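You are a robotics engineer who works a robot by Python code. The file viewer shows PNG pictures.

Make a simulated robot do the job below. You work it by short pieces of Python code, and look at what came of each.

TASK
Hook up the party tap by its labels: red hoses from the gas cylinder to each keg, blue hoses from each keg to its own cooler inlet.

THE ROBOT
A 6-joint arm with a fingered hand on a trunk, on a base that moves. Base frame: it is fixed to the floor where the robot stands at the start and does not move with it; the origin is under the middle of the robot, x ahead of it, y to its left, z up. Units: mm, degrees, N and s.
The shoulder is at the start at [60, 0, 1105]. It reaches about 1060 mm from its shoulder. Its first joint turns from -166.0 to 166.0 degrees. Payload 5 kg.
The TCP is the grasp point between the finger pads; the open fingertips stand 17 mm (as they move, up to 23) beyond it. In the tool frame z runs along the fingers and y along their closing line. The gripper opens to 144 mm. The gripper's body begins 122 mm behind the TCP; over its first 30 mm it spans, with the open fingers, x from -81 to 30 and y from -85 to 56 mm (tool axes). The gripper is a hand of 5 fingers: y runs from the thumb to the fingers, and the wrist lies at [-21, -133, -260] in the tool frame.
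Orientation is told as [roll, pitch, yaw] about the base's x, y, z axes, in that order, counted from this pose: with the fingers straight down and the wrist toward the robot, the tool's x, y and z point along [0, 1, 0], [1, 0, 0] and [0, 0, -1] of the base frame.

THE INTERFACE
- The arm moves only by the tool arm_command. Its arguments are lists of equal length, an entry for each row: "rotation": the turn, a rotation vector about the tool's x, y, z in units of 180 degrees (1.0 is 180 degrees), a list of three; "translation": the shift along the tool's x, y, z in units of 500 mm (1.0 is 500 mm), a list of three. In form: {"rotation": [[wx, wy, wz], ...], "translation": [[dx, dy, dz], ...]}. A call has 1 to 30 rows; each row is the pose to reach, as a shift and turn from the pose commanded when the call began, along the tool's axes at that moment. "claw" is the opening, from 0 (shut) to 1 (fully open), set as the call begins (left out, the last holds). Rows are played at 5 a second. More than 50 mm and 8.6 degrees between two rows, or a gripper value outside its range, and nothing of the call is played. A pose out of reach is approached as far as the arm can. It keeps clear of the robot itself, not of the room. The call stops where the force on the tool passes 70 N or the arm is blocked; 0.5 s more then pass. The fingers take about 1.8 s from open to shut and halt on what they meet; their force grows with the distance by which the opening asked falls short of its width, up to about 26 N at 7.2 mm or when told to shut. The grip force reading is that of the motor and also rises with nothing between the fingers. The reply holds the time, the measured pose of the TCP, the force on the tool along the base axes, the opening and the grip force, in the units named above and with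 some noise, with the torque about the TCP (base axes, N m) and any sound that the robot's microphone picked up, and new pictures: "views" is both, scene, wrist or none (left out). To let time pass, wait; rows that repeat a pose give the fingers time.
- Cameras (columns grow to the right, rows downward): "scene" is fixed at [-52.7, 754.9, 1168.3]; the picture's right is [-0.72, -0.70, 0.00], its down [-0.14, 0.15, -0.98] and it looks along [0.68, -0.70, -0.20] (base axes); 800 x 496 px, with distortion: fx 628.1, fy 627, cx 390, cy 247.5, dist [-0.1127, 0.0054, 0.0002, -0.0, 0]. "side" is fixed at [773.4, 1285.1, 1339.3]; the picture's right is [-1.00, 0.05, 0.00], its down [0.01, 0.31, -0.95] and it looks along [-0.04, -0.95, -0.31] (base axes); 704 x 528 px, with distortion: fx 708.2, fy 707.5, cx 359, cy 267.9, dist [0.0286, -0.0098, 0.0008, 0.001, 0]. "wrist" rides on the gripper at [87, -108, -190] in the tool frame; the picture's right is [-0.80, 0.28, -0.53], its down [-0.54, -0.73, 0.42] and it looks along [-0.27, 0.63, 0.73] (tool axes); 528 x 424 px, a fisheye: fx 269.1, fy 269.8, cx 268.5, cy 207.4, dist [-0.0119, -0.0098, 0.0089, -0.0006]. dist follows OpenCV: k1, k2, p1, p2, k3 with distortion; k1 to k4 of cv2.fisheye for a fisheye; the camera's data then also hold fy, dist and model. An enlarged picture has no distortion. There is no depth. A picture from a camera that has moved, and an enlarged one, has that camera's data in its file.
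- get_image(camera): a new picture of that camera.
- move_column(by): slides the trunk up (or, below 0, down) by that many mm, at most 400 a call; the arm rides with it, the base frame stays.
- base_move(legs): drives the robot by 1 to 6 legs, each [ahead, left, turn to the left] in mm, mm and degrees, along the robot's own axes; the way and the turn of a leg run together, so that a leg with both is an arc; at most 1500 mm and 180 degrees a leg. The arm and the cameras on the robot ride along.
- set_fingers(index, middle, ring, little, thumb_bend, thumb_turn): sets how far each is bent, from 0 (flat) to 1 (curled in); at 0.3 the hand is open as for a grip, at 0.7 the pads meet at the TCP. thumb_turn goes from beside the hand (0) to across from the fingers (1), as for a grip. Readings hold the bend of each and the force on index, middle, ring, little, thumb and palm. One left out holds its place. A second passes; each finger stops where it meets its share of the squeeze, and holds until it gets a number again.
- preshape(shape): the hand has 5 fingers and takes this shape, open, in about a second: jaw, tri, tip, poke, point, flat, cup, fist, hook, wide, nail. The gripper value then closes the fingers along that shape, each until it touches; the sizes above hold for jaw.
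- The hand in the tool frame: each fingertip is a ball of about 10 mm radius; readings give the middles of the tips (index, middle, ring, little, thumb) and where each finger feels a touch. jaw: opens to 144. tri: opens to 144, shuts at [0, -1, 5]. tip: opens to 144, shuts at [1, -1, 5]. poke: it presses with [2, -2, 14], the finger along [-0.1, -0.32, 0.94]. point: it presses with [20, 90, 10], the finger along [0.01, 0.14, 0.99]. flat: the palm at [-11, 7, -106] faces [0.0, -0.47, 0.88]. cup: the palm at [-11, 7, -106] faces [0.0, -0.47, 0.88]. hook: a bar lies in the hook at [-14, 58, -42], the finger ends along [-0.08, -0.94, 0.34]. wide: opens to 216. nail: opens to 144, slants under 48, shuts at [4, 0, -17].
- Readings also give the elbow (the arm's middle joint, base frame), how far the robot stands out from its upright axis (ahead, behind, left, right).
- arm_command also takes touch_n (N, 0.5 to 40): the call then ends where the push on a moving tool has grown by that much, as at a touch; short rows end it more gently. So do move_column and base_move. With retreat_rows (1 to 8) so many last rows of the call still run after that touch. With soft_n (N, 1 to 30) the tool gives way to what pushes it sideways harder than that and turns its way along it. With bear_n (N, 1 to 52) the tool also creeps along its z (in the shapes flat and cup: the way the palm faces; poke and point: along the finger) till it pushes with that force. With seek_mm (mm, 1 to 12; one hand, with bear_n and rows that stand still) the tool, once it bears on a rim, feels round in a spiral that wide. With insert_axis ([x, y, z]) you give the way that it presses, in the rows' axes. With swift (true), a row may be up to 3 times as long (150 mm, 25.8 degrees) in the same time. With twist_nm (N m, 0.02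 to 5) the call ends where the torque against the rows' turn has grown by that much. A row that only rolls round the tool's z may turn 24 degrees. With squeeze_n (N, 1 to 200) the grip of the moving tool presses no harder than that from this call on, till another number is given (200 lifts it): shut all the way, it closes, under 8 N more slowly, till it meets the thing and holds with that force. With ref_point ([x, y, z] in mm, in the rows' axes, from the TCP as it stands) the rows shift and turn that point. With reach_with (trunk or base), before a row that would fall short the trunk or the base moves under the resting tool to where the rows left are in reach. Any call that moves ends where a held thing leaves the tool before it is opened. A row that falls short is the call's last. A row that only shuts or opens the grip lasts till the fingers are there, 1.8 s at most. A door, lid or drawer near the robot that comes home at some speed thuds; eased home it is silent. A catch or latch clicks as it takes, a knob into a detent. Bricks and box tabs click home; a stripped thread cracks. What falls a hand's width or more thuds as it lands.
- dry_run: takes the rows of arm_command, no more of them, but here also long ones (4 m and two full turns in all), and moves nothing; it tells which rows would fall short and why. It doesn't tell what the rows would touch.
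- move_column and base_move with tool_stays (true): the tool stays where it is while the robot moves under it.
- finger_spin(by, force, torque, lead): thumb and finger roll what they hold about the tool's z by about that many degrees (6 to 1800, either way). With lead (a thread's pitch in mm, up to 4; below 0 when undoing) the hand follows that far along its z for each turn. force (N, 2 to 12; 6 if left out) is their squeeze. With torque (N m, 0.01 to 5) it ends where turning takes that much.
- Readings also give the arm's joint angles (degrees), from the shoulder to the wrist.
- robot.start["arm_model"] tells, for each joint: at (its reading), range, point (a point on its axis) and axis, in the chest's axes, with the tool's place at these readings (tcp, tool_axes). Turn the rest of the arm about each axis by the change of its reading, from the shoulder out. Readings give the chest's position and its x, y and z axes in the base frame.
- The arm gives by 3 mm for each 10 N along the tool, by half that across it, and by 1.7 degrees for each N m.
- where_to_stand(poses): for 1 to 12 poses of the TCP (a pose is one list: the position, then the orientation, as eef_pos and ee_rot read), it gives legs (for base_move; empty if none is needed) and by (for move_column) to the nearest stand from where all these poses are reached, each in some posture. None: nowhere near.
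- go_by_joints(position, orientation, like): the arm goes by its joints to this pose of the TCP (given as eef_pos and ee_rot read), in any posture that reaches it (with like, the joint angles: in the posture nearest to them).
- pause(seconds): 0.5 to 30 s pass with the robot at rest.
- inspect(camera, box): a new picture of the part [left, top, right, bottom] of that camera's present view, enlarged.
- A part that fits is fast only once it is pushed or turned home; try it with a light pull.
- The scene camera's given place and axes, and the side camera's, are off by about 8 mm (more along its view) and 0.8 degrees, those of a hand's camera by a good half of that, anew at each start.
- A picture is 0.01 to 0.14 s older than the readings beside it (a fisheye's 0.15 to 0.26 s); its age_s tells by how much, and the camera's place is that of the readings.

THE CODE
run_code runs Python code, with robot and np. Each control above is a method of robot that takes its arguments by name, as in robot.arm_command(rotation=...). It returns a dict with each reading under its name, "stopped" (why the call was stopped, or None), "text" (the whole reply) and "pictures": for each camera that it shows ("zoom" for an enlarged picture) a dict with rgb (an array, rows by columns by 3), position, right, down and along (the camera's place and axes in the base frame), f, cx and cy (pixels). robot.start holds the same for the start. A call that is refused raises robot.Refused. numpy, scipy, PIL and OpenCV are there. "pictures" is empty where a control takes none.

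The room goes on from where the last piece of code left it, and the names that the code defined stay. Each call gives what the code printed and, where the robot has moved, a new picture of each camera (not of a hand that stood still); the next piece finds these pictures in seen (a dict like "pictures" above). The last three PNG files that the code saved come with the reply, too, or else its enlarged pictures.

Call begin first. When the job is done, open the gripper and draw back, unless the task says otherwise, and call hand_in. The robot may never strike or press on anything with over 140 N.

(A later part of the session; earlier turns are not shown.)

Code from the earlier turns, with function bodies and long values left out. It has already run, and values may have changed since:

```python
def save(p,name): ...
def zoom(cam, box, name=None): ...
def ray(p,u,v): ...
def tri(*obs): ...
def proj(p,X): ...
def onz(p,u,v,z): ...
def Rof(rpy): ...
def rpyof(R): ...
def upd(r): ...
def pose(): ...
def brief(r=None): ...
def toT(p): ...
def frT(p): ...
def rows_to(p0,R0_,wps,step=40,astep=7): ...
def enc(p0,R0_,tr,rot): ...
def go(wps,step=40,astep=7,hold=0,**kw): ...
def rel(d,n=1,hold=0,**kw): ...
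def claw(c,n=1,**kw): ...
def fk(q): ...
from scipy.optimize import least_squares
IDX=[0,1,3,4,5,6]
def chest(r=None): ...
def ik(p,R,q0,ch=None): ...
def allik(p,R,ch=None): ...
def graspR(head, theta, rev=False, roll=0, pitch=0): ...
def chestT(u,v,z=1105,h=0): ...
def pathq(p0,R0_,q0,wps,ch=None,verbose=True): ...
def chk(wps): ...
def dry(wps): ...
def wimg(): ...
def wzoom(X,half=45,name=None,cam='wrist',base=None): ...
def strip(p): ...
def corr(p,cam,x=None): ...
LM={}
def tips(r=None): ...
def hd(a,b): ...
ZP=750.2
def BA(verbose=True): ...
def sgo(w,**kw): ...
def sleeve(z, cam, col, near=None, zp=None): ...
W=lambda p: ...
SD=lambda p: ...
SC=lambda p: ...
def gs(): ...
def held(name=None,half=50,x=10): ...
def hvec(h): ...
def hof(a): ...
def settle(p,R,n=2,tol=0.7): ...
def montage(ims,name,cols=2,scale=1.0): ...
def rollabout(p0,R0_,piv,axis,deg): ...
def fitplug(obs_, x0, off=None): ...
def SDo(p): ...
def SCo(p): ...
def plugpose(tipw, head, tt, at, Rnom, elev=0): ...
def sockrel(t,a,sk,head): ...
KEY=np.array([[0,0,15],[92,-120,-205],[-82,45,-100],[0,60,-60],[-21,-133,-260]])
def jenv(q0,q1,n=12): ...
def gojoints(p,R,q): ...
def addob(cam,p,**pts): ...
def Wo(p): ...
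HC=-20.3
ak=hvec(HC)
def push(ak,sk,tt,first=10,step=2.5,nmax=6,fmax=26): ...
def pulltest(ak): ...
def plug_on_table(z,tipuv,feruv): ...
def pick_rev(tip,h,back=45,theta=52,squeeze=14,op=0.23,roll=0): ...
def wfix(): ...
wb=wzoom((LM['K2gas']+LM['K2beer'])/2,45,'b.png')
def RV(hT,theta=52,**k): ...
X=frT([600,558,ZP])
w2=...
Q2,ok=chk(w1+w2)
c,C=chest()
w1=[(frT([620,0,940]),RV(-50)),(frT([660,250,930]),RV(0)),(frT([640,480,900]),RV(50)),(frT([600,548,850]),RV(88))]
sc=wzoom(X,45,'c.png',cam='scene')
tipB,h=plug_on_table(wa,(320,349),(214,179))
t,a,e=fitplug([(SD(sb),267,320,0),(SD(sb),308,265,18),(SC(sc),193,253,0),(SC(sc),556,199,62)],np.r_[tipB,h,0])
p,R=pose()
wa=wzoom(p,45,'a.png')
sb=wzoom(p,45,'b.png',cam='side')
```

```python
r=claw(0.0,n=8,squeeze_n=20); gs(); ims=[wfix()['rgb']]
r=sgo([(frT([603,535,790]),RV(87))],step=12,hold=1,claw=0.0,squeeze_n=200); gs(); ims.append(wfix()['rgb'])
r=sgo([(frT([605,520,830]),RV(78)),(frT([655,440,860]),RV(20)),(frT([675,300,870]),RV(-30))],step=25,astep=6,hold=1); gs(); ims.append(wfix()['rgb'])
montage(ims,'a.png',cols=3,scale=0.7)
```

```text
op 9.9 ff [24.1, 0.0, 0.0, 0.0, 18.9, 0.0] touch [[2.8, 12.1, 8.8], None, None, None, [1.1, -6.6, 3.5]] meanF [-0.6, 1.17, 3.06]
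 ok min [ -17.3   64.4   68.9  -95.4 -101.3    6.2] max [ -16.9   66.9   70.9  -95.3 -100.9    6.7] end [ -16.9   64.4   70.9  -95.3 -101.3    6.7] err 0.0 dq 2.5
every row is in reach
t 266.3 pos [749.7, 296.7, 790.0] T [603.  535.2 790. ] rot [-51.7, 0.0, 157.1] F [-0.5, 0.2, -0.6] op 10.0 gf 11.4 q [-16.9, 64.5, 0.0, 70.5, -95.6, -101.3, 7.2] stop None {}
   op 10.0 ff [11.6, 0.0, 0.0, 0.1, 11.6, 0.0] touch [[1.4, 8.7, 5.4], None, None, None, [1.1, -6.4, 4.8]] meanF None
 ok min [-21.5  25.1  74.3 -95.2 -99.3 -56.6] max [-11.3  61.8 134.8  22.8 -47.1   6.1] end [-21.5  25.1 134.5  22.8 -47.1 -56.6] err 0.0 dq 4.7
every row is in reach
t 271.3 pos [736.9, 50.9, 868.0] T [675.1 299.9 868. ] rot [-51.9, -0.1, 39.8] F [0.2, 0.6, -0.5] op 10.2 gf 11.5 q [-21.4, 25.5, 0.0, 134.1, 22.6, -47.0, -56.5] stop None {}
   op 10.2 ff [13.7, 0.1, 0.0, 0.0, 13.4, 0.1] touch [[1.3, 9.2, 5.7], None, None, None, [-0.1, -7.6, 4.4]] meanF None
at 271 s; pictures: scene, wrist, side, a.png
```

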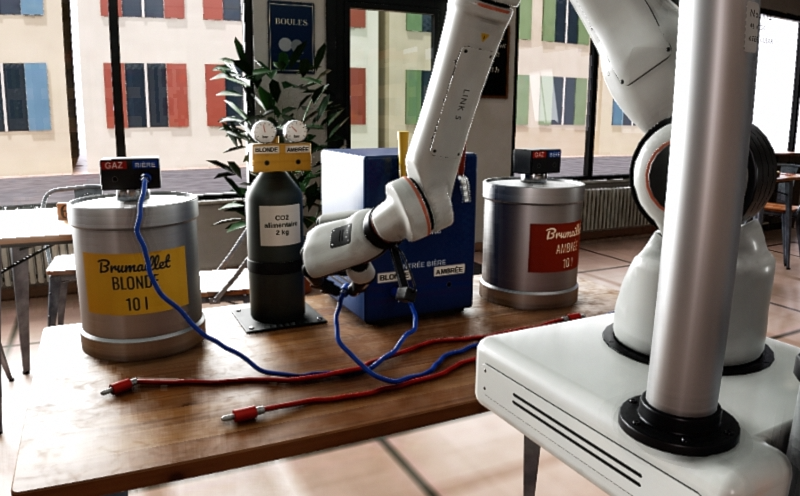

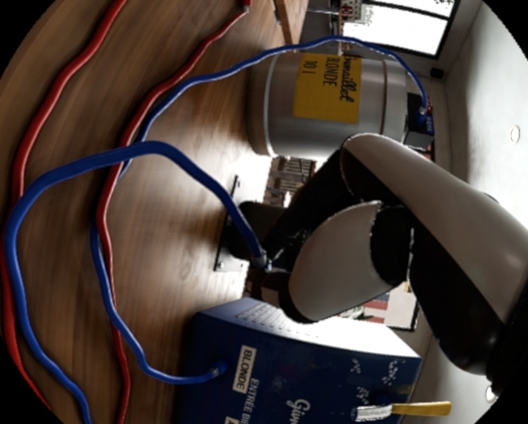

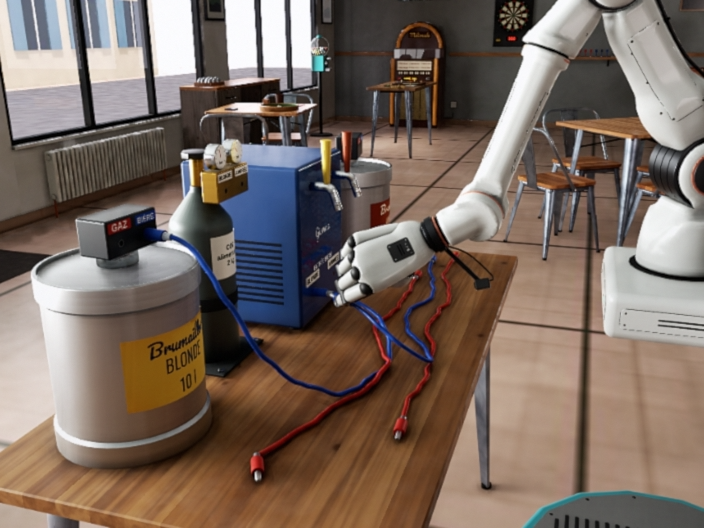

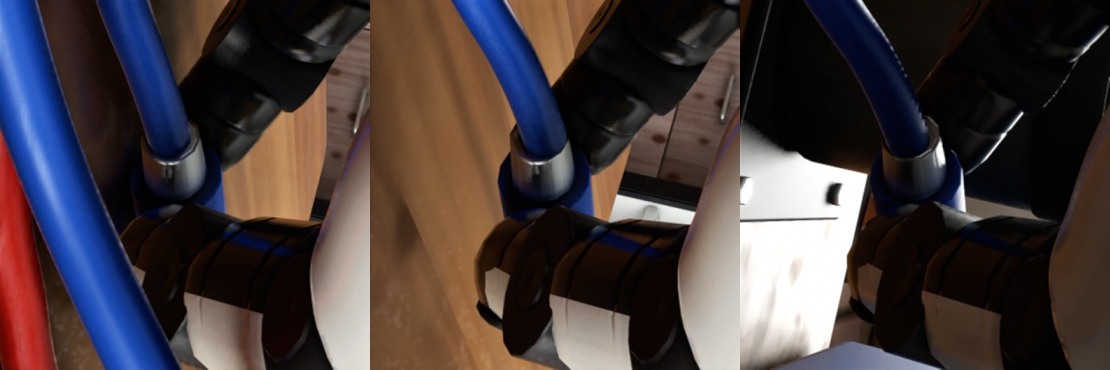

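```python
r=sgo([(frT([675,170,870]),RV(-50)),(frT([690,50,850]),RV(-35)),(frT([735,8,817]),RV(0))],step=25,astep=6,hold=3); gs()
p,R=pose()
wa=wzoom(p,45,'a.png'); sc=wzoom(p+hvec(-20)*20,45,'c.png',cam='scene'); sb=wzoom(p+hvec(-20)*25,45,'b.png',cam='side')
sk=LM['Cam']; L=np.array([sk-ak*s for s in (0,26,44,76,88)])
print('side',proj(SD(sb),L));print('scene',proj(SC(sc),L));print('wrist',proj(Wo(wa),L))
```

```text
ok min [-20.3  24.8 104.  -74.9 -67.6 -61.5] max [ 31.6  46.4 136.6  38.9 -47.8 -11.8] end [ 31.6  46.4 104.  -74.9 -67.6 -11.8] err 0.0 dq 8.2
every row is in reach
t 276.3 pos [693.2, -243.6, 818.0] T [734.7   8.2 818. ] rot [-52.3, 0.1, 70.0] F [0.2, 0.8, -0.7] op 9.8 gf 11.9 q [31.6, 46.1, 0.0, 104.5, -74.4, -67.7, -12.6] stop None {}
   op 9.8 ff [12.2, 0.0, 0.1, 0.0, 12.1, 0.0] touch [[1.1, 7.9, 6.5], None, None, None, [1.4, -7.1, 4.7]] meanF [-0.07, 0.16, -0.41]
side [[202.3 234. ]
 [284.8 242.3]
 [342.4 248.1]
 [445.6 258.6]
 [484.6 262.6]]
scene [[285.1 208. ]
 [341.2 234.6]
 [381.3 253.6]
 [455.  288.5]
 [483.4 302. ]]
wrist [[248.5 448.7]
 [238.5 384.5]
 [230.7 334.2]
 [214.5 230.1]
 [207.5 185.2]]
at 276 s; pictures: scene, wrist, side, a.png, c.png, b.png
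```

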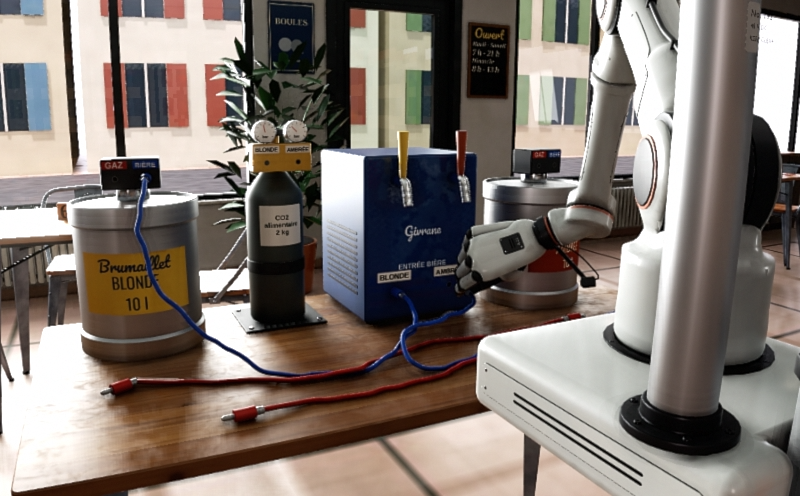

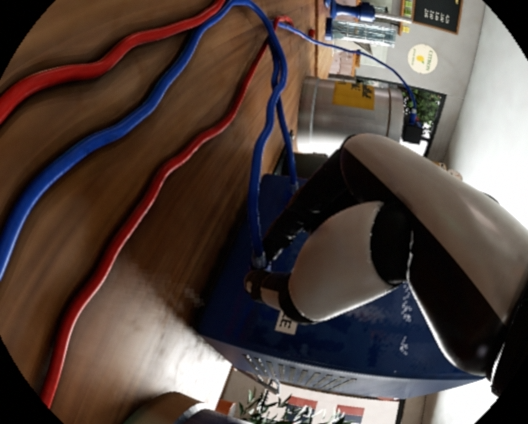

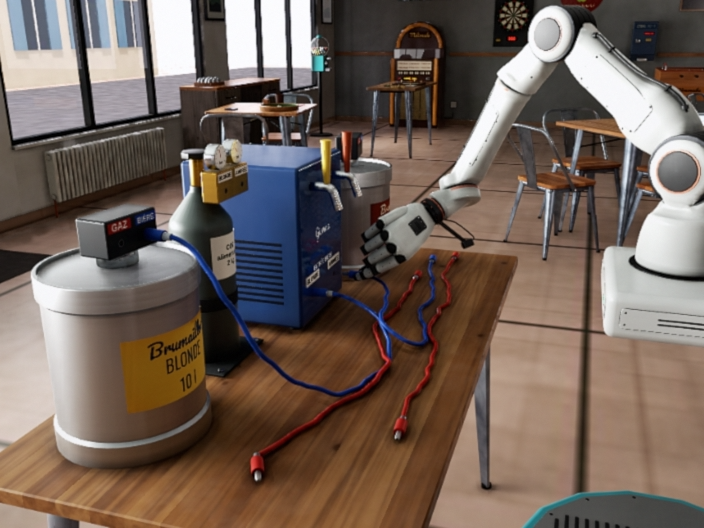

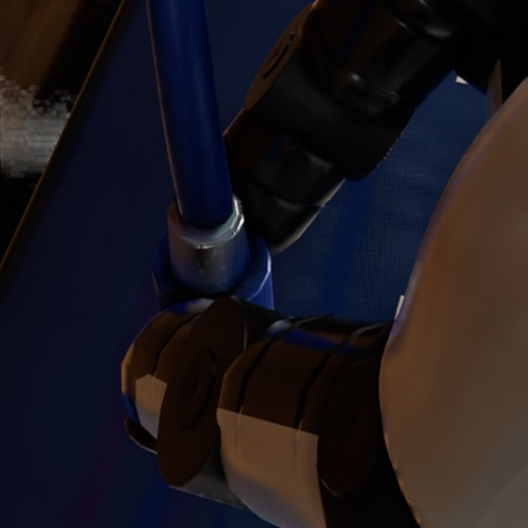

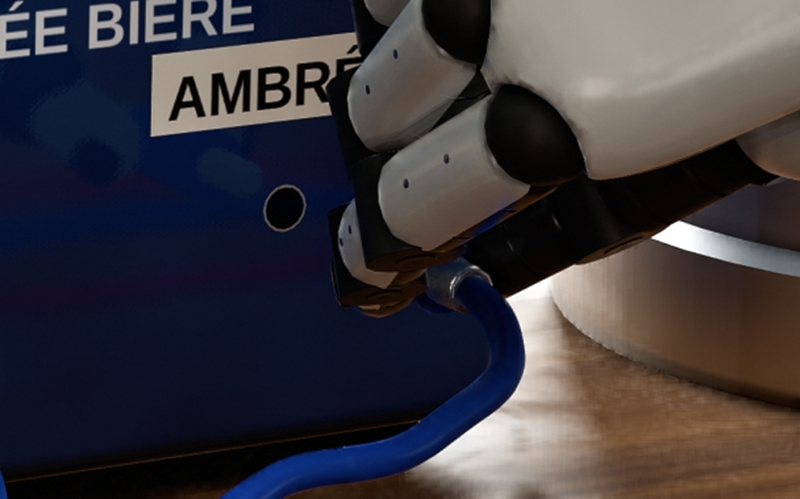

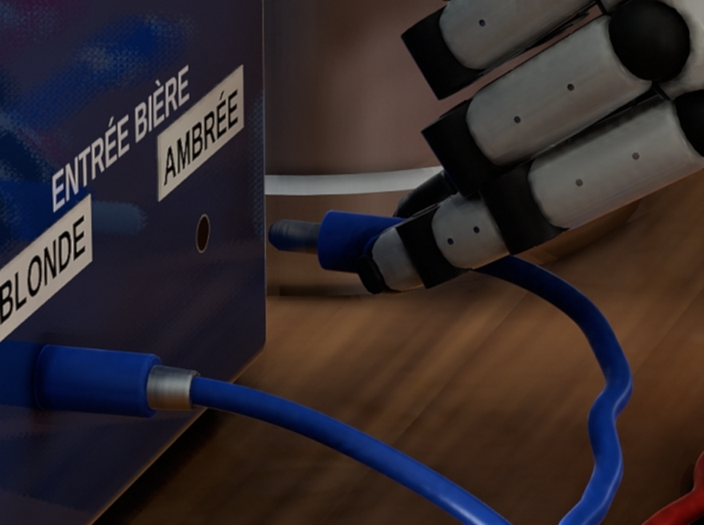

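```python
def fitplug(obs_,x0,Rt=None):
    def res(x):
        t=x[:3];h,e=np.radians(x[3:5]);a=np.array([np.cos(h)*np.cos(e),np.sin(h)*np.cos(e),np.sin(e)]);out=[]
        for p,u,v,s in obs_:
            o,d=ray(p,u,v)
            if s is None:
                n=np.cross(d,a);n/=np.linalg.norm(n);out+=[(t-o)@n]
            else: out+=list(np.cross(t-a*s-o,d))
        if Rt is not None: out+=[(a@Rt[:,1]+0.02)*20]
        return np.array(out)
    s=least_squares(res,x0);x=s.x;h,e=np.radians(x[3:5])
    return x[:3],np.array([np.cos(h)*np.cos(e),np.sin(h)*np.cos(e),np.sin(e)]),np.abs(s.fun).max()
ob=[(Wo(wa),205,212,62),(Wo(wa),211,262,50),(SC(sc),471,290,62),(SD(sb),268,234,0),(SD(sb),325,240,18)]
for Rt in (None,R):
    t,a,e=fitplug(ob,np.r_[p+hvec(-20)*40,-20,0],Rt); print(e); sockrel(t,a,sk,HC)
tt,at=R.T@(t-p),R.T@a; print(tt,np.round(at,3).tolist())
w=[plugpose(sk-ak*9,HC,tt,at,R)]
r=sgo(w,step=12,astep=3,hold=3); gs(); print('target',w[-1][0],rpyof(w[-1][1]))
p,R=pose()
wa=wzoom(p,45,'a.png'); sc=wzoom(p,35,'c.png',cam='scene'); sb=wzoom(p+hvec(-20)*15,35,'b.png',cam='side')
L=np.array([sk-ak*s for s in (0,9,27,59,71)])
print('side',proj(SD(sb),L));print('scene',proj(SC(sc),L));print('wrist',proj(Wo(wa),L))
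```

```text
0.874645407599246
tip rel socket: along -19.4 left -4.1 up 0.8 | yaw err -2.9 elev 0.8
0.8379635986651692
tip rel socket: along -19.6 left -3.1 up 1.1 | yaw err -1.8 elev 1.1
[-25.5  -1.3  41. ] [-0.627, -0.037, 0.778]
 ok min [ 30.9  47.3 101.  -77.6 -68.   -8.5] max [ 30.9  47.3 101.  -77.6 -68.   -8.5] end [ 30.9  47.3 101.  -77.6 -68.   -8.5] err 0.0 dq 0
every row is in reach
t 277.2 pos [704.0, -248.2, 816.5] T [746.4   7.6 816.5] rot [-51.1, -0.1, 71.6] F [-0.5, -0.7, 0.2] op 9.8 gf 12.0 q [31.0, 47.4, 0.0, 100.9, -77.7, -68.0, -8.4] stop None {}
   op 9.8 ff [12.1, 0.0, 0.0, 0.0, 12.1, 0.0] touch [[1.6, 9.9, 5.5], None, None, None, [1.1, -7.1, 4.7]] meanF [0.15, -0.21, -0.51]
target [ 703.7 -245.8  817.8] [-51.2   0.1  71.8]
side [[169.6 221. ]
 [206.1 224.7]
 [279.6 232.2]
 [411.3 245.5]
 [461.  250.6]]
scene [[218.6 179.4]
 [243.3 191.1]
 [293.7 215. ]
 [386.3 258.9]
 [422.1 275.9]]
wrist [[259.9 428.4]
 [255.8 404.6]
 [247.  353.3]
 [228.8 247.8]
 [221.1 202.5]]
at 277 s; pictures: scene, wrist, side, a.png, c.png, b.png
```

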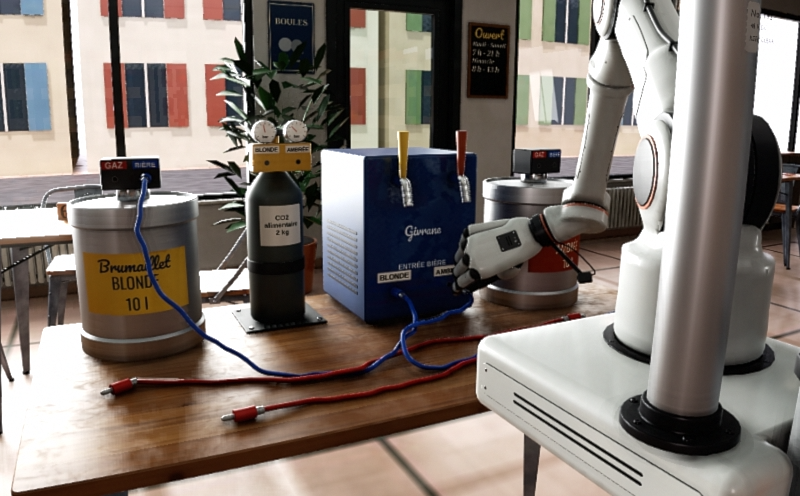

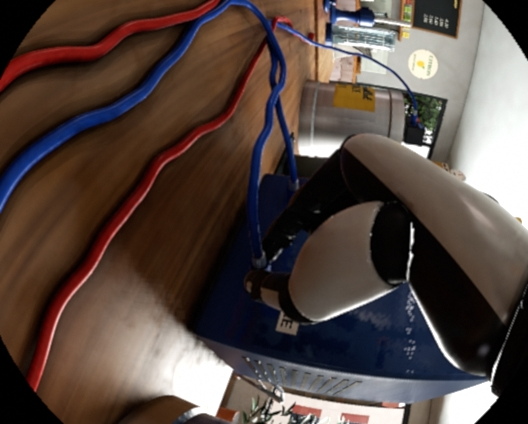

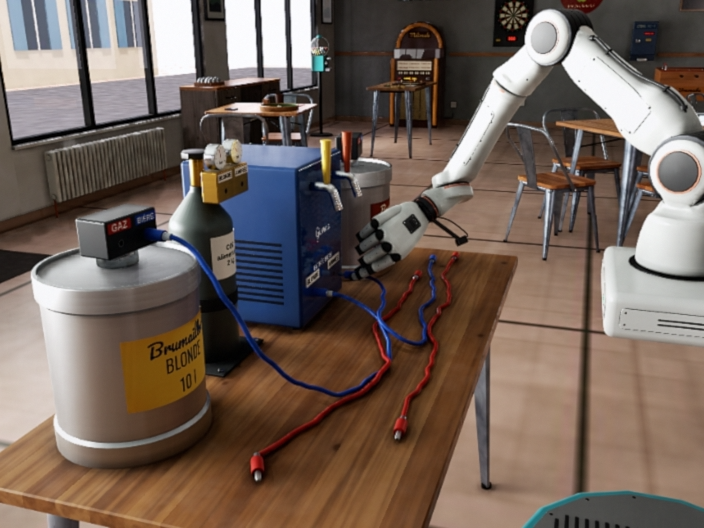

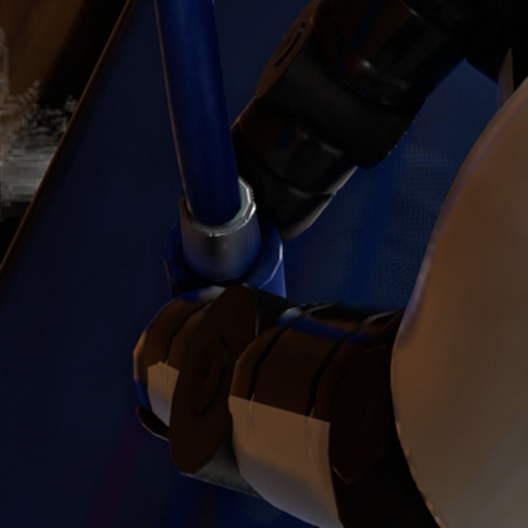

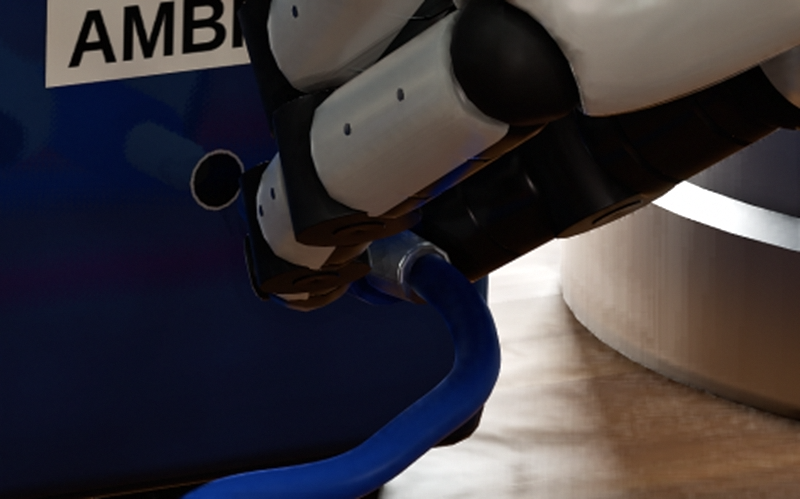

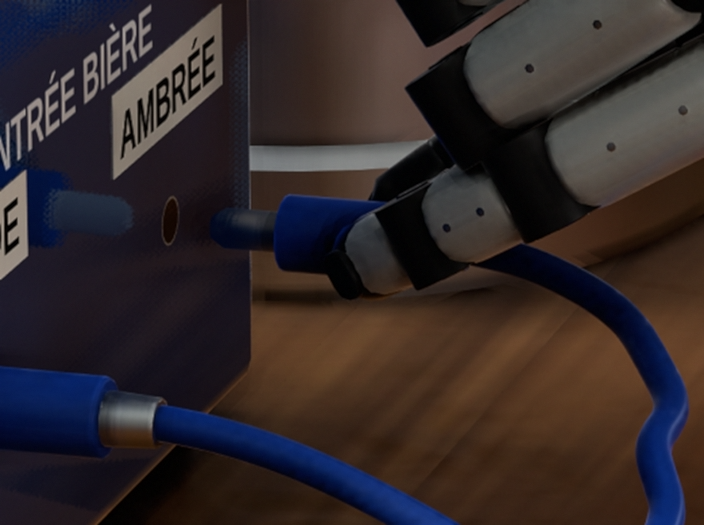

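```python
def insert(ak,sk,tt,d0=17,side=np.zeros(3)):
    r=rel(ak*d0+side,n=8,touch_n=4); p,R=pose(); al=(p+R@tt-sk)@ak; brief(); gs(); print('tip along %.1f'%al)
    return al
al=insert(ak,sk,tt)
if al>5:
    r=claw(0.0,n=2,squeeze_n=100); gs()
    r=push(ak,sk,tt,first=9); gs()
sb=wzoom(sk-ak*30,35,'b.png',cam='side'); print(proj(SD(sb),[sk-ak*s for s in (0,10,18)]))
```

```text
t 279.3 pos [717.7, -250.5, 817.1] T [760.1  10.1 817.1] rot [-51.1, 0.0, 71.7] F [-2.2, 2.2, 0.0] op 9.9 gf 18.2 q [30.1, 48.7, 0.0, 98.0, -78.0, -67.7, -6.6] stop None {}
   op 9.9 ff [13.5, 0.1, 0.0, 0.0, 12.8, 0.0] touch [[2.1, 9.4, 6.5], None, None, None, [1.2, -7.4, 3.9]] meanF None
tip along 5.7
   op 9.7 ff [26.4, 0.1, 0.1, 0.0, 25.2, 0.0] touch [[0.6, 9.5, 5.9], None, None, None, [1.1, -6.6, 4.2]] meanF [-1.87, 1.95, 0.04]
along 13.8 F 8.0 [-7.0, 4.0, -0.4] None [25.9, 0.0, 0.0, 0.0, 25.8, 0.0] None
along 13.7 F 10.8 [-10.0, 4.2, 0.5] None [26.3, 0.1, 0.0, 0.0, 26.1, 0.1] None
along 16.1 F 14.6 [-13.3, 6.1, -0.1] None [26.8, 0.0, 0.0, 0.0, 26.8, 0.0] None
along 18.8 F 12.3 [-11.4, 4.6, 0.6] snap [26.7, 0.0, 0.0, 0.0, 26.8, 0.1] None
   op 9.5 ff [26.7, 0.0, 0.0, 0.0, 26.8, 0.1] touch [[2.3, 9.2, 6.3], None, None, None, [2.4, -7.1, 4.7]] meanF None
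[[217.1 205.5]
 [258.4 209.7]
 [291.5 213.1]]
at 284 s; pictures: scene, wrist, side, b.png
```

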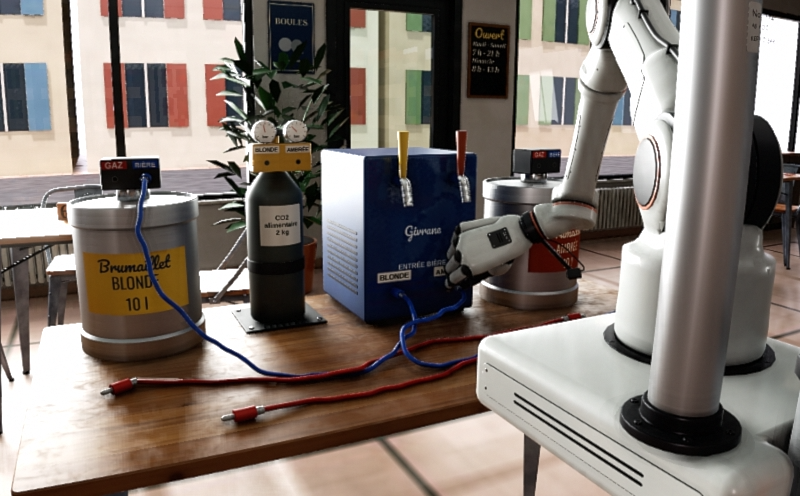

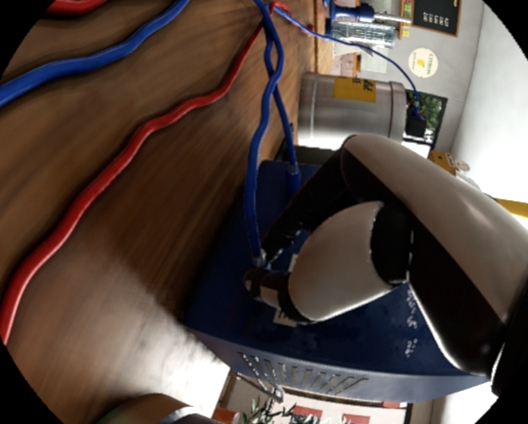

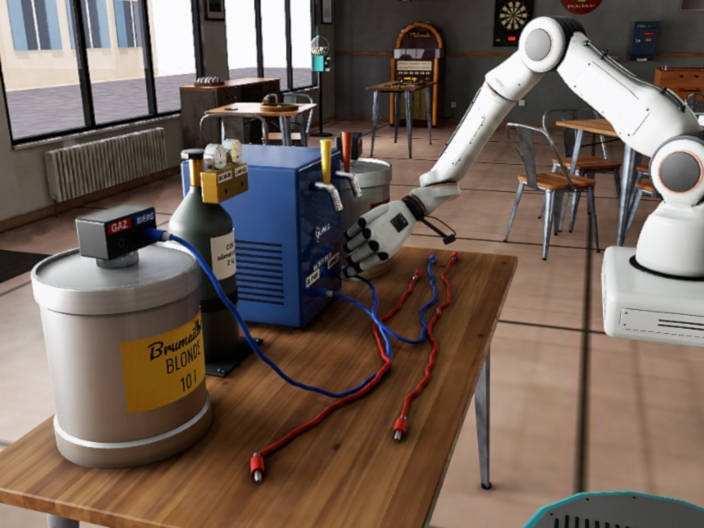

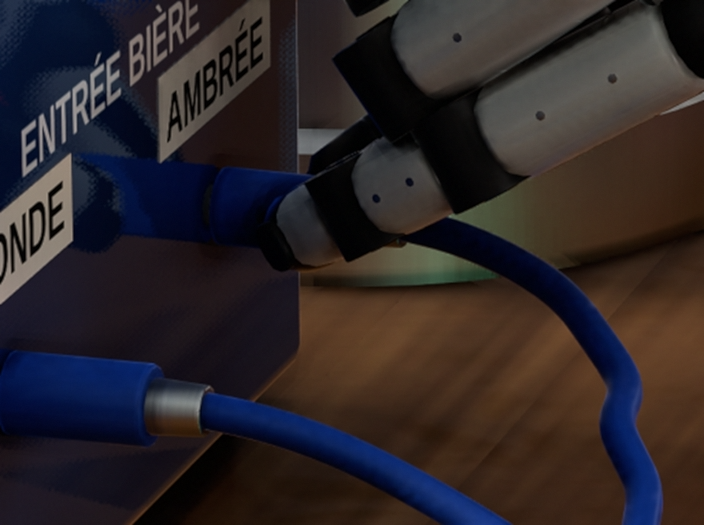

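```python
pulltest(ak)
r=claw(0.3,n=4); gs()
p,R=pose()
sgo([(p+[0,0,16]-ak*22,R),(p+[0,0,45]-ak*100,R),(frT([630,-80,920]),RV(-50)),(frT([620,-240,900]),RV(-88))],step=20,astep=6,hold=3)
wa=wzoom(frT([650,-240,750]),60,'a.png'); wb=wzoom(frT([640,-350,750]),40,'c.png'); sb=wzoom(frT([680,-50,770]),90,'b.png',cam='side')
```

```text
pull -6.0 [773.8   6.8 817.6] None
  pull 1.7 [773.5   6.6 817.7] None
  pull 4.7 [773.5   7.2 818.2] None
   op 44.7 ff [0.0, 0.0, 0.0, 0.0, 0.1, 0.1] touch None meanF [-0.29, 0.25, -0.38]
 ok min [ 27.6  14.8  98.1 -78.9 -70.6 -69.9] max [ 35.8  47.9 138.8  37.  -38.2  -6. ] end [ 27.7  26.4 124.1  37.  -38.3 -69.9] err 0.0 dq 4.9
every row is in reach
t 294.9 pos [499.2, -437.9, 898.9] T [ 618.9 -240.8  898.9] rot [-51.6, 0.2, -17.8] F [-0.7, -0.3, 0.1] op 44.9 gf 0.0 q [27.9, 26.2, 0.0, 124.1, 36.4, -37.4, -70.0] stop None {}
at 295 s; pictures: scene, wrist, side, a.png, c.png, b.png
```

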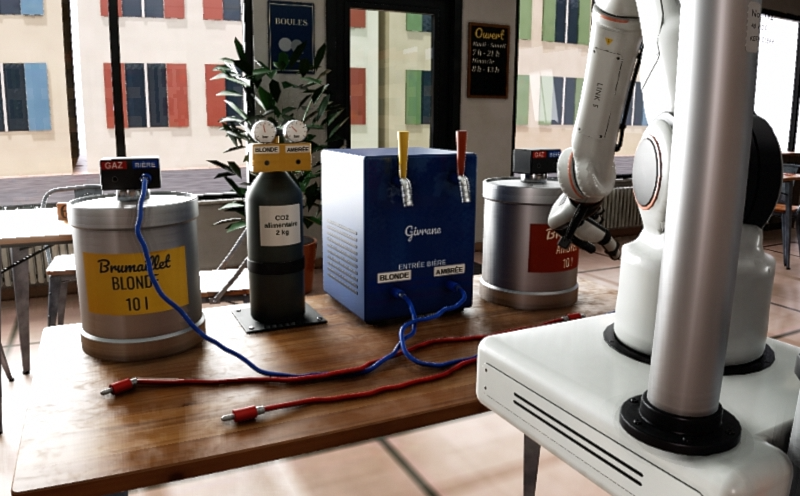

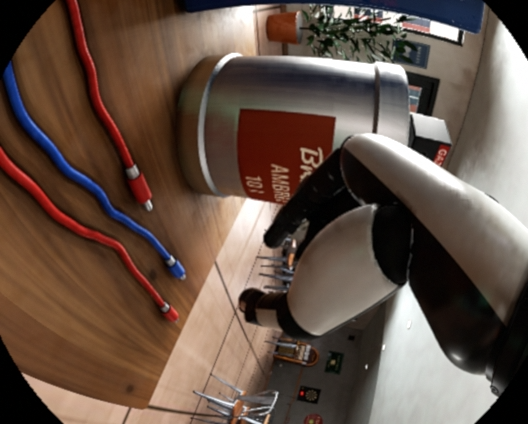

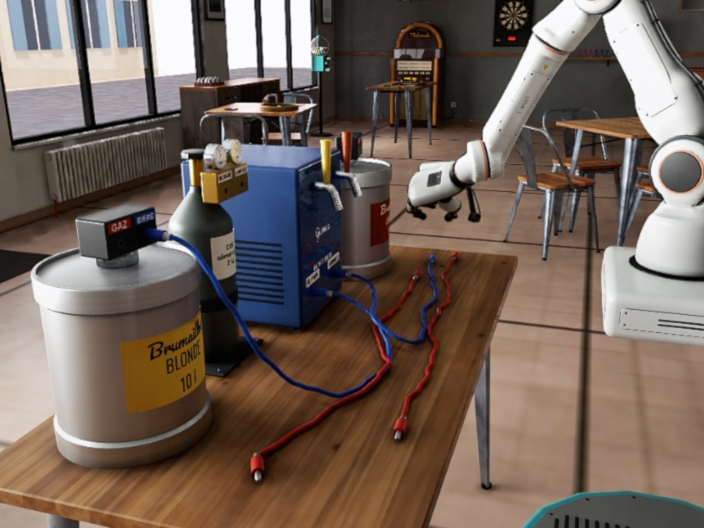

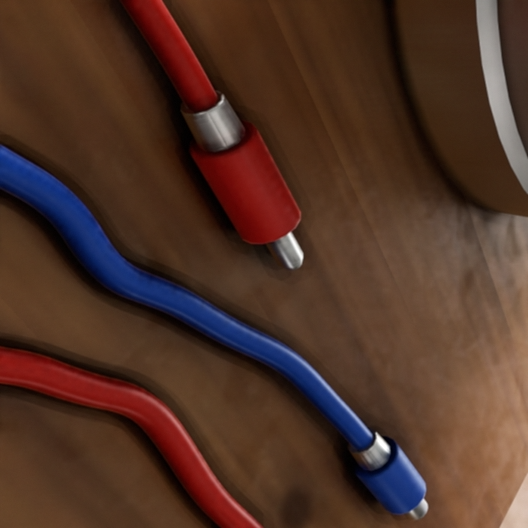

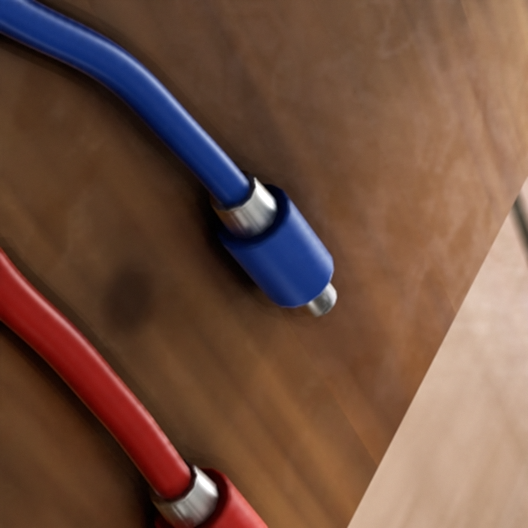

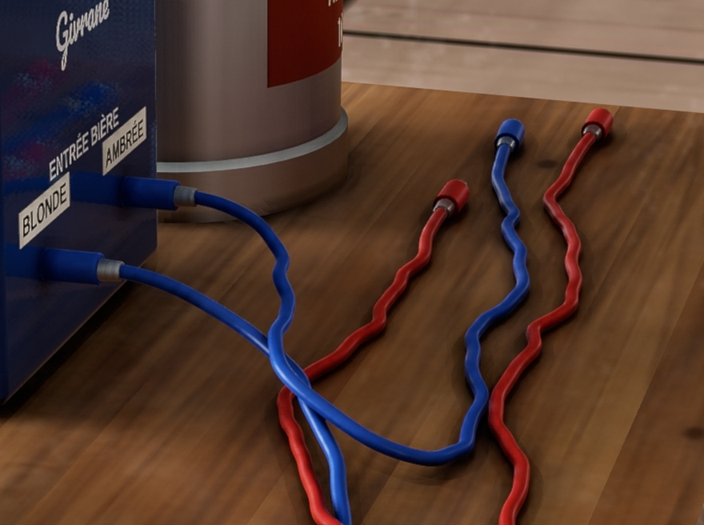

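```python
tipR,hR=plug_on_table(wa,(295,263),(200,102)); tipB,hB=plug_on_table(wb,(325,305),(232,193))
for uv in [(60,200),(125,278),(200,315),(290,363)]: print('blue',toT(onz(W(wa),*uv,744)))
sgo([(frT([620,-50,930]),RV(-88))],step=35)
r=upd(robot.base_move(legs=[[20,-230,0]])); brief(); print(toT(r['chest position']),r['robot x, y, heading']); STN=3
g=tipR-hvec(hR)*45; g[2]=850
sgo([(g,graspR(hR,52,True))],step=30,hold=3)
wa=wzoom(tipR-hvec(hR)*30,45,'a.png'); print(proj(W(wa),[tipR,tipR-hvec(hR)*62]))
sc=wzoom(tipR-hvec(hR)*30,40,'c.png',cam='scene')
```

```text
tip [ 651.6 -239.   750.2] fer [ 650.9 -177.9  750.2] len 61.1 head -109.4
tip [ 644.1 -379.2  750.2] fer [ 638.4 -318.5  750.2] len 61.0 head -104.7
blue [ 609.8 -177.5  744. ]
blue [ 610.6 -204.9  744. ]
blue [ 620.9 -230.8  744. ]
blue [ 635.9 -271.4  744. ]
 ok min [  1.3  16.9 125.6  39.9 -48.7 -82.8] max [ 25.7  25.  133.   75.6 -38.5 -71.1] end [  1.3  16.9 133.   75.6 -48.7 -82.8] err 0.0 dq 4.1
every row is in reach
t 297.2 pos [565.6, -258.7, 930.3] T [620.  -49.7 930.3] rot [-52.1, 0.3, -18.0] F [-0.2, 0.5, -0.5] op 44.9 gf 0.0 q [1.3, 16.8, 0.0, 132.8, 76.4, -48.6, -83.9] stop None {}
t 299.0 pos [506.4, -480.2, 931.9] T [ 640.1 -278.   931.9] rot [-52.1, 0.3, -18.0] F [-0.3, -0.5, -1.0] op 44.9 gf 0.1 q [1.2, 16.8, 0.0, 132.8, 76.4, -48.7, -83.8] stop None {}
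[  60.   -82.4 1115.7] [29.7, -100.2, -19.9]
 ok min [-11.1  19.1 127.3  77.4 -59.5 -81.3] max [ -0.8  31.7 132.4  85.7 -50.6 -71.5] end [-11.1  31.7 127.3  85.7 -59.5 -71.5] err 0.0 dq 2.6
every row is in reach
t 300.5 pos [544.5, -404.7, 848.5] T [ 650.1 -194.1  848.5] rot [-52.2, 0.2, -19.5] F [-0.1, 0.0, 0.2] op 44.9 gf 0.1 q [-11.3, 31.8, 0.0, 127.2, 86.0, -59.7, -71.7] stop None {}
[[325.3 332.4]
 [218.5 159. ]]
at 301 s; pictures: scene, wrist, side, a.png, c.png
```

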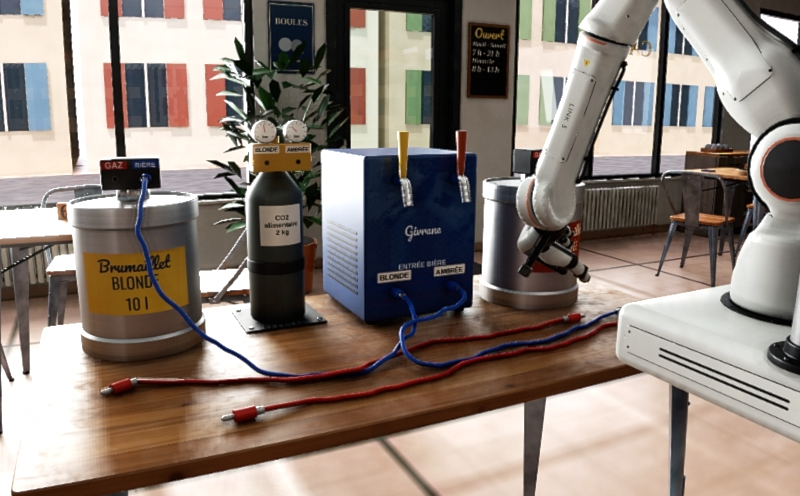

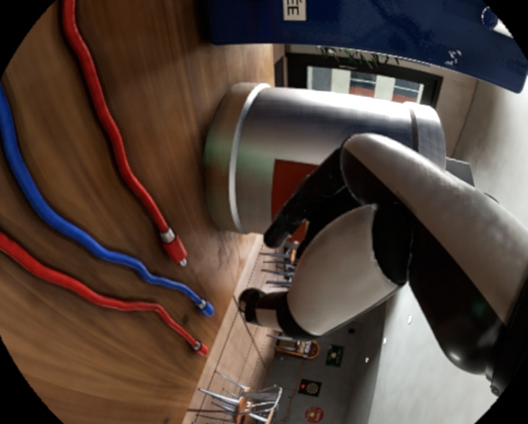

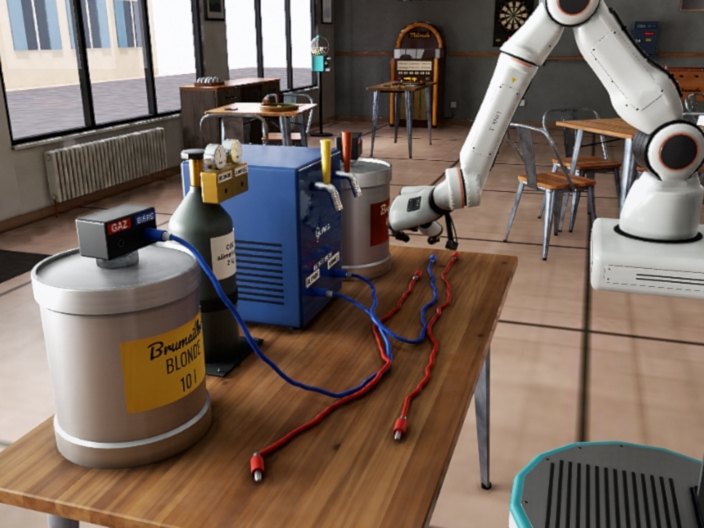

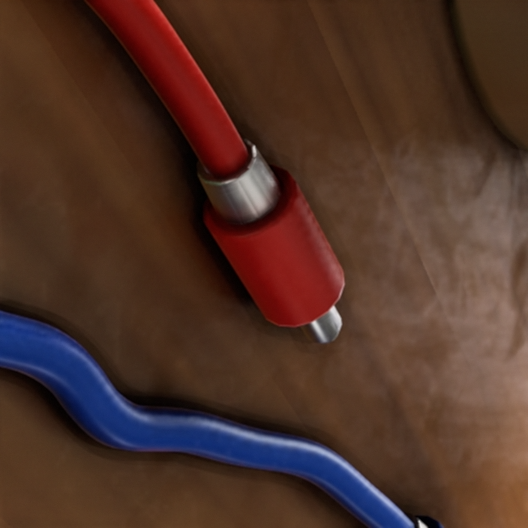

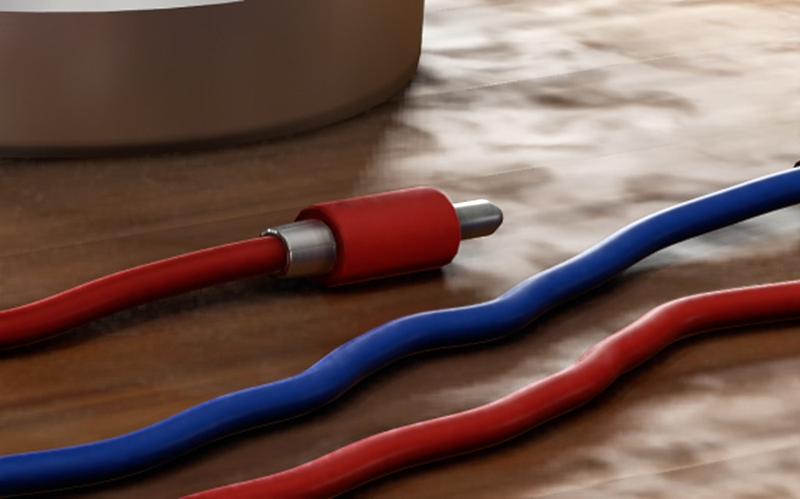

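```python
tipR,hR=plug_on_table(wa,(329,333),(226,161))
pick_rev(tipR+frT([2.5,0,0]),hR,back=45,op=0.22)
p,R=pose(); wa=wzoom(p,45,'a.png'); sb=wzoom(p,35,'b.png',cam='side')
```

```text
tip [ 652.3 -240.9  750.2] fer [ 652.1 -179.5  750.2] len 61.4 head -109.8
 ok min [-11.2  34.7 122.   81.3 -63.5 -69. ] max [-10.9  45.3 126.2  84.8 -60.5 -60.7] end [-10.9  45.3 122.   81.3 -63.5 -60.7] err 0.0 dq 2.8
every row is in reach
t 302.5 pos [549.1, -410.1, 768.4] T [ 656.2 -197.6  768.4] rot [-51.9, -0.2, -19.7] F [-0.5, -1.0, 0.4] op 31.1 gf 0.2 q [-10.8, 45.2, 0.0, 122.0, 81.0, -63.6, -60.5] stop None {}
t 305.5 pos [549.4, -406.9, 754.1] T [ 655.4 -194.5  754.1] rot [-52.2, -0.1, -19.7] F [0.2, -0.6, 1.2] op 31.5 gf 0.0 q [-11.2, 47.4, 0.0, 121.1, 80.8, -64.4, -58.9] stop stopped in row 10: the force on the tool changed by as much as was asked; the commanded pose now lies on the row's line, as far along as the tool got {}
   op 31.5 ff [0.0, 0.0, 0.0, 0.0, 1.1, 0.0] touch [None, None, None, None, [3.8, -32.6, 17.8]] meanF None
[[ 680.3 -198.3  751.7]
 [ 627.3 -198.7  751.6]]
at 306 s; pictures: scene, wrist, side, a.png, b.png
```

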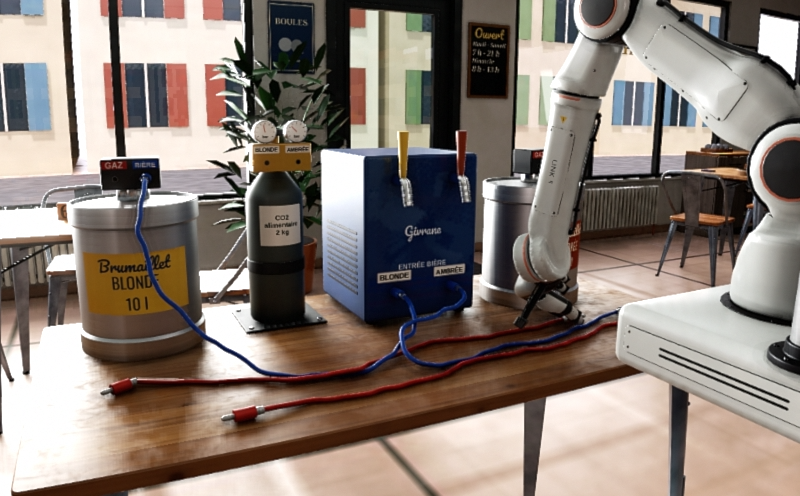

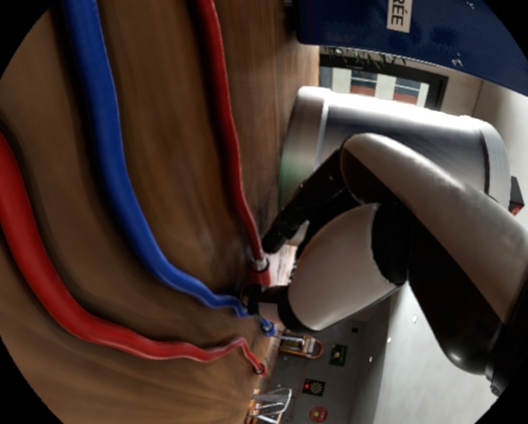

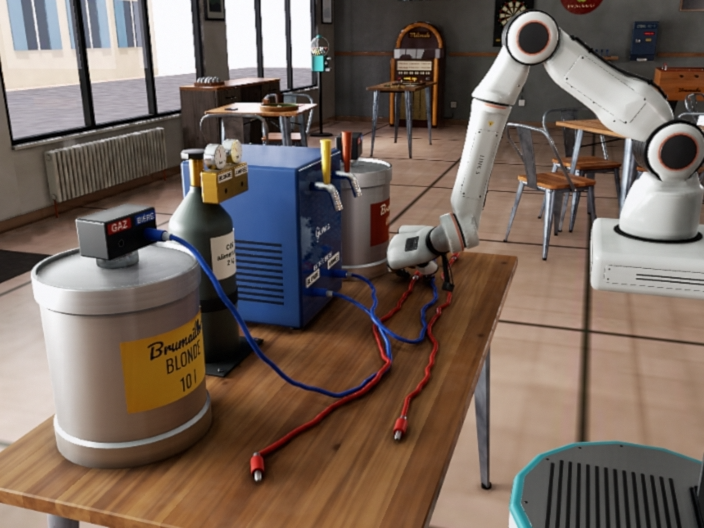

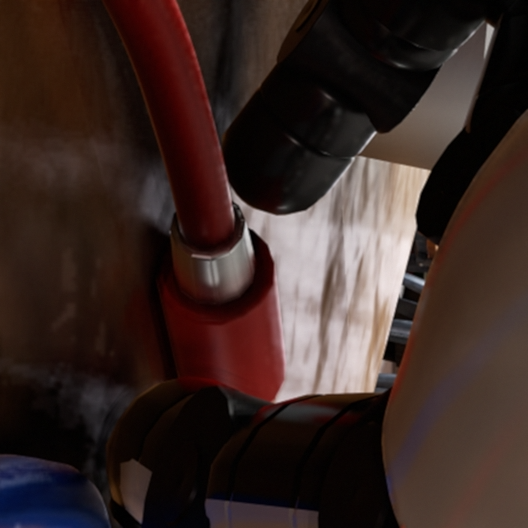

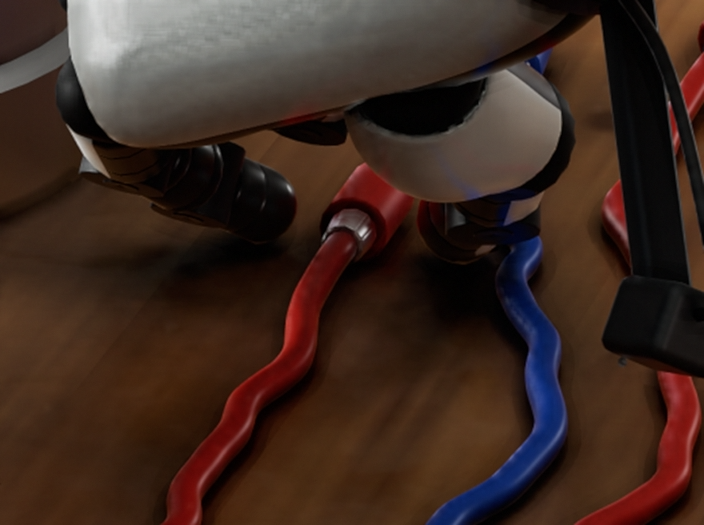

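```python
HK2=hd('K2gas','K2beer'); print(HK2)
w=[(frT([650,-190,790]),RV(-90)),(frT([645,-180,930]),RV(-55)),(frT([650,-210,1070]),RV(-10)),(frT([735,-238,1068]),RV(HK2+20))]
Q,ok=chk(w+[(frT([800,-228,1062]),RV(HK2+20))]); dry(w)
if ok:
    r=claw(0.0,n=8,squeeze_n=20); gs(); ims=[wfix()['rgb']]
    r=sgo(w[:1],step=12,hold=1,claw=0.0,squeeze_n=200); gs(); ims.append(wfix()['rgb'])
    r=sgo(w[1:3],step=20,astep=5,hold=2); gs(); ims.append(wfix()['rgb'])
    montage(ims,'a.png',cols=3,scale=0.7)
    wb=wzoom((LM['K2gas']+LM['K2beer'])/2,45,'b.png'); print(proj(W(wb),[LM['K2gas'],LM['K2beer']]))
```

```text
-9.8627156792721
 ok min [-11.9  -2.2  86.  -89.4 -89.3 -63.4] max [ 36.   44.6 146.2  83.5 -34.4  27.6] end [ 31.3  31.8  86.  -89.4 -86.6  27.6] err 0.0 dq 10.3
every row is in reach
   op 11.7 ff [20.1, 0.0, 0.1, 0.0, 17.8, 0.0] touch [[1.4, 9.7, 7.2], None, None, None, [-0.2, -8.6, 3.7]] meanF [0.33, -0.03, 1.96]
 ok min [-11.9  41.5 122.6  81.9 -63.7 -63. ] max [-11.5  44.5 123.9  83.6 -62.9 -60.7] end [-11.9  41.5 123.9  83.6 -62.9 -63. ] err 0.0 dq 3.0
every row is in reach
t 309.1 pos [545.0, -400.5, 790.0] T [ 649.1 -189.9  790. ] rot [-51.7, 0.3, -20.3] F [0.3, 0.4, 0.0] op 11.6 gf 11.9 q [-12.0, 41.5, 0.0, 123.7, 84.2, -62.6, -63.7] stop None {}
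   op 11.6 ff [10.6, 0.0, 0.0, 0.0, 10.7, 0.0] touch [[1.2, 8.9, 5.5], None, None, None, [-0.4, -6.9, 4.7]] meanF None
 ok min [-11.3  -2.2 126.5 -85.2 -66.8 -63.7] max [ 35.6  38.7 146.2  80.  -34.4  14.9] end [ 35.6   0.5 127.5 -85.2 -66.8  14.9] err 0.0 dq 10.4
every row is in reach
t 313.5 pos [538.0, -420.6, 1068.9] T [ 649.4 -211.2 1068.9] rot [-52.2, 0.4, 59.8] F [-0.5, 0.1, -0.7] op 13.8 gf 11.7 q [35.2, 0.1, 0.0, 127.9, -85.4, -66.0, 14.5] stop None {}
   op 13.8 ff [11.0, 0.0, 0.0, 0.1, 10.9, 0.0] touch [[1.3, 9.6, 5.5], None, None, None, [0.0, -6.5, 3.4]] meanF [-0.24, 0.06, -0.12]
[[288.  147. ]
 [235.8 371.9]]
at 314 s; pictures: scene, wrist, side, a.png, b.png
```

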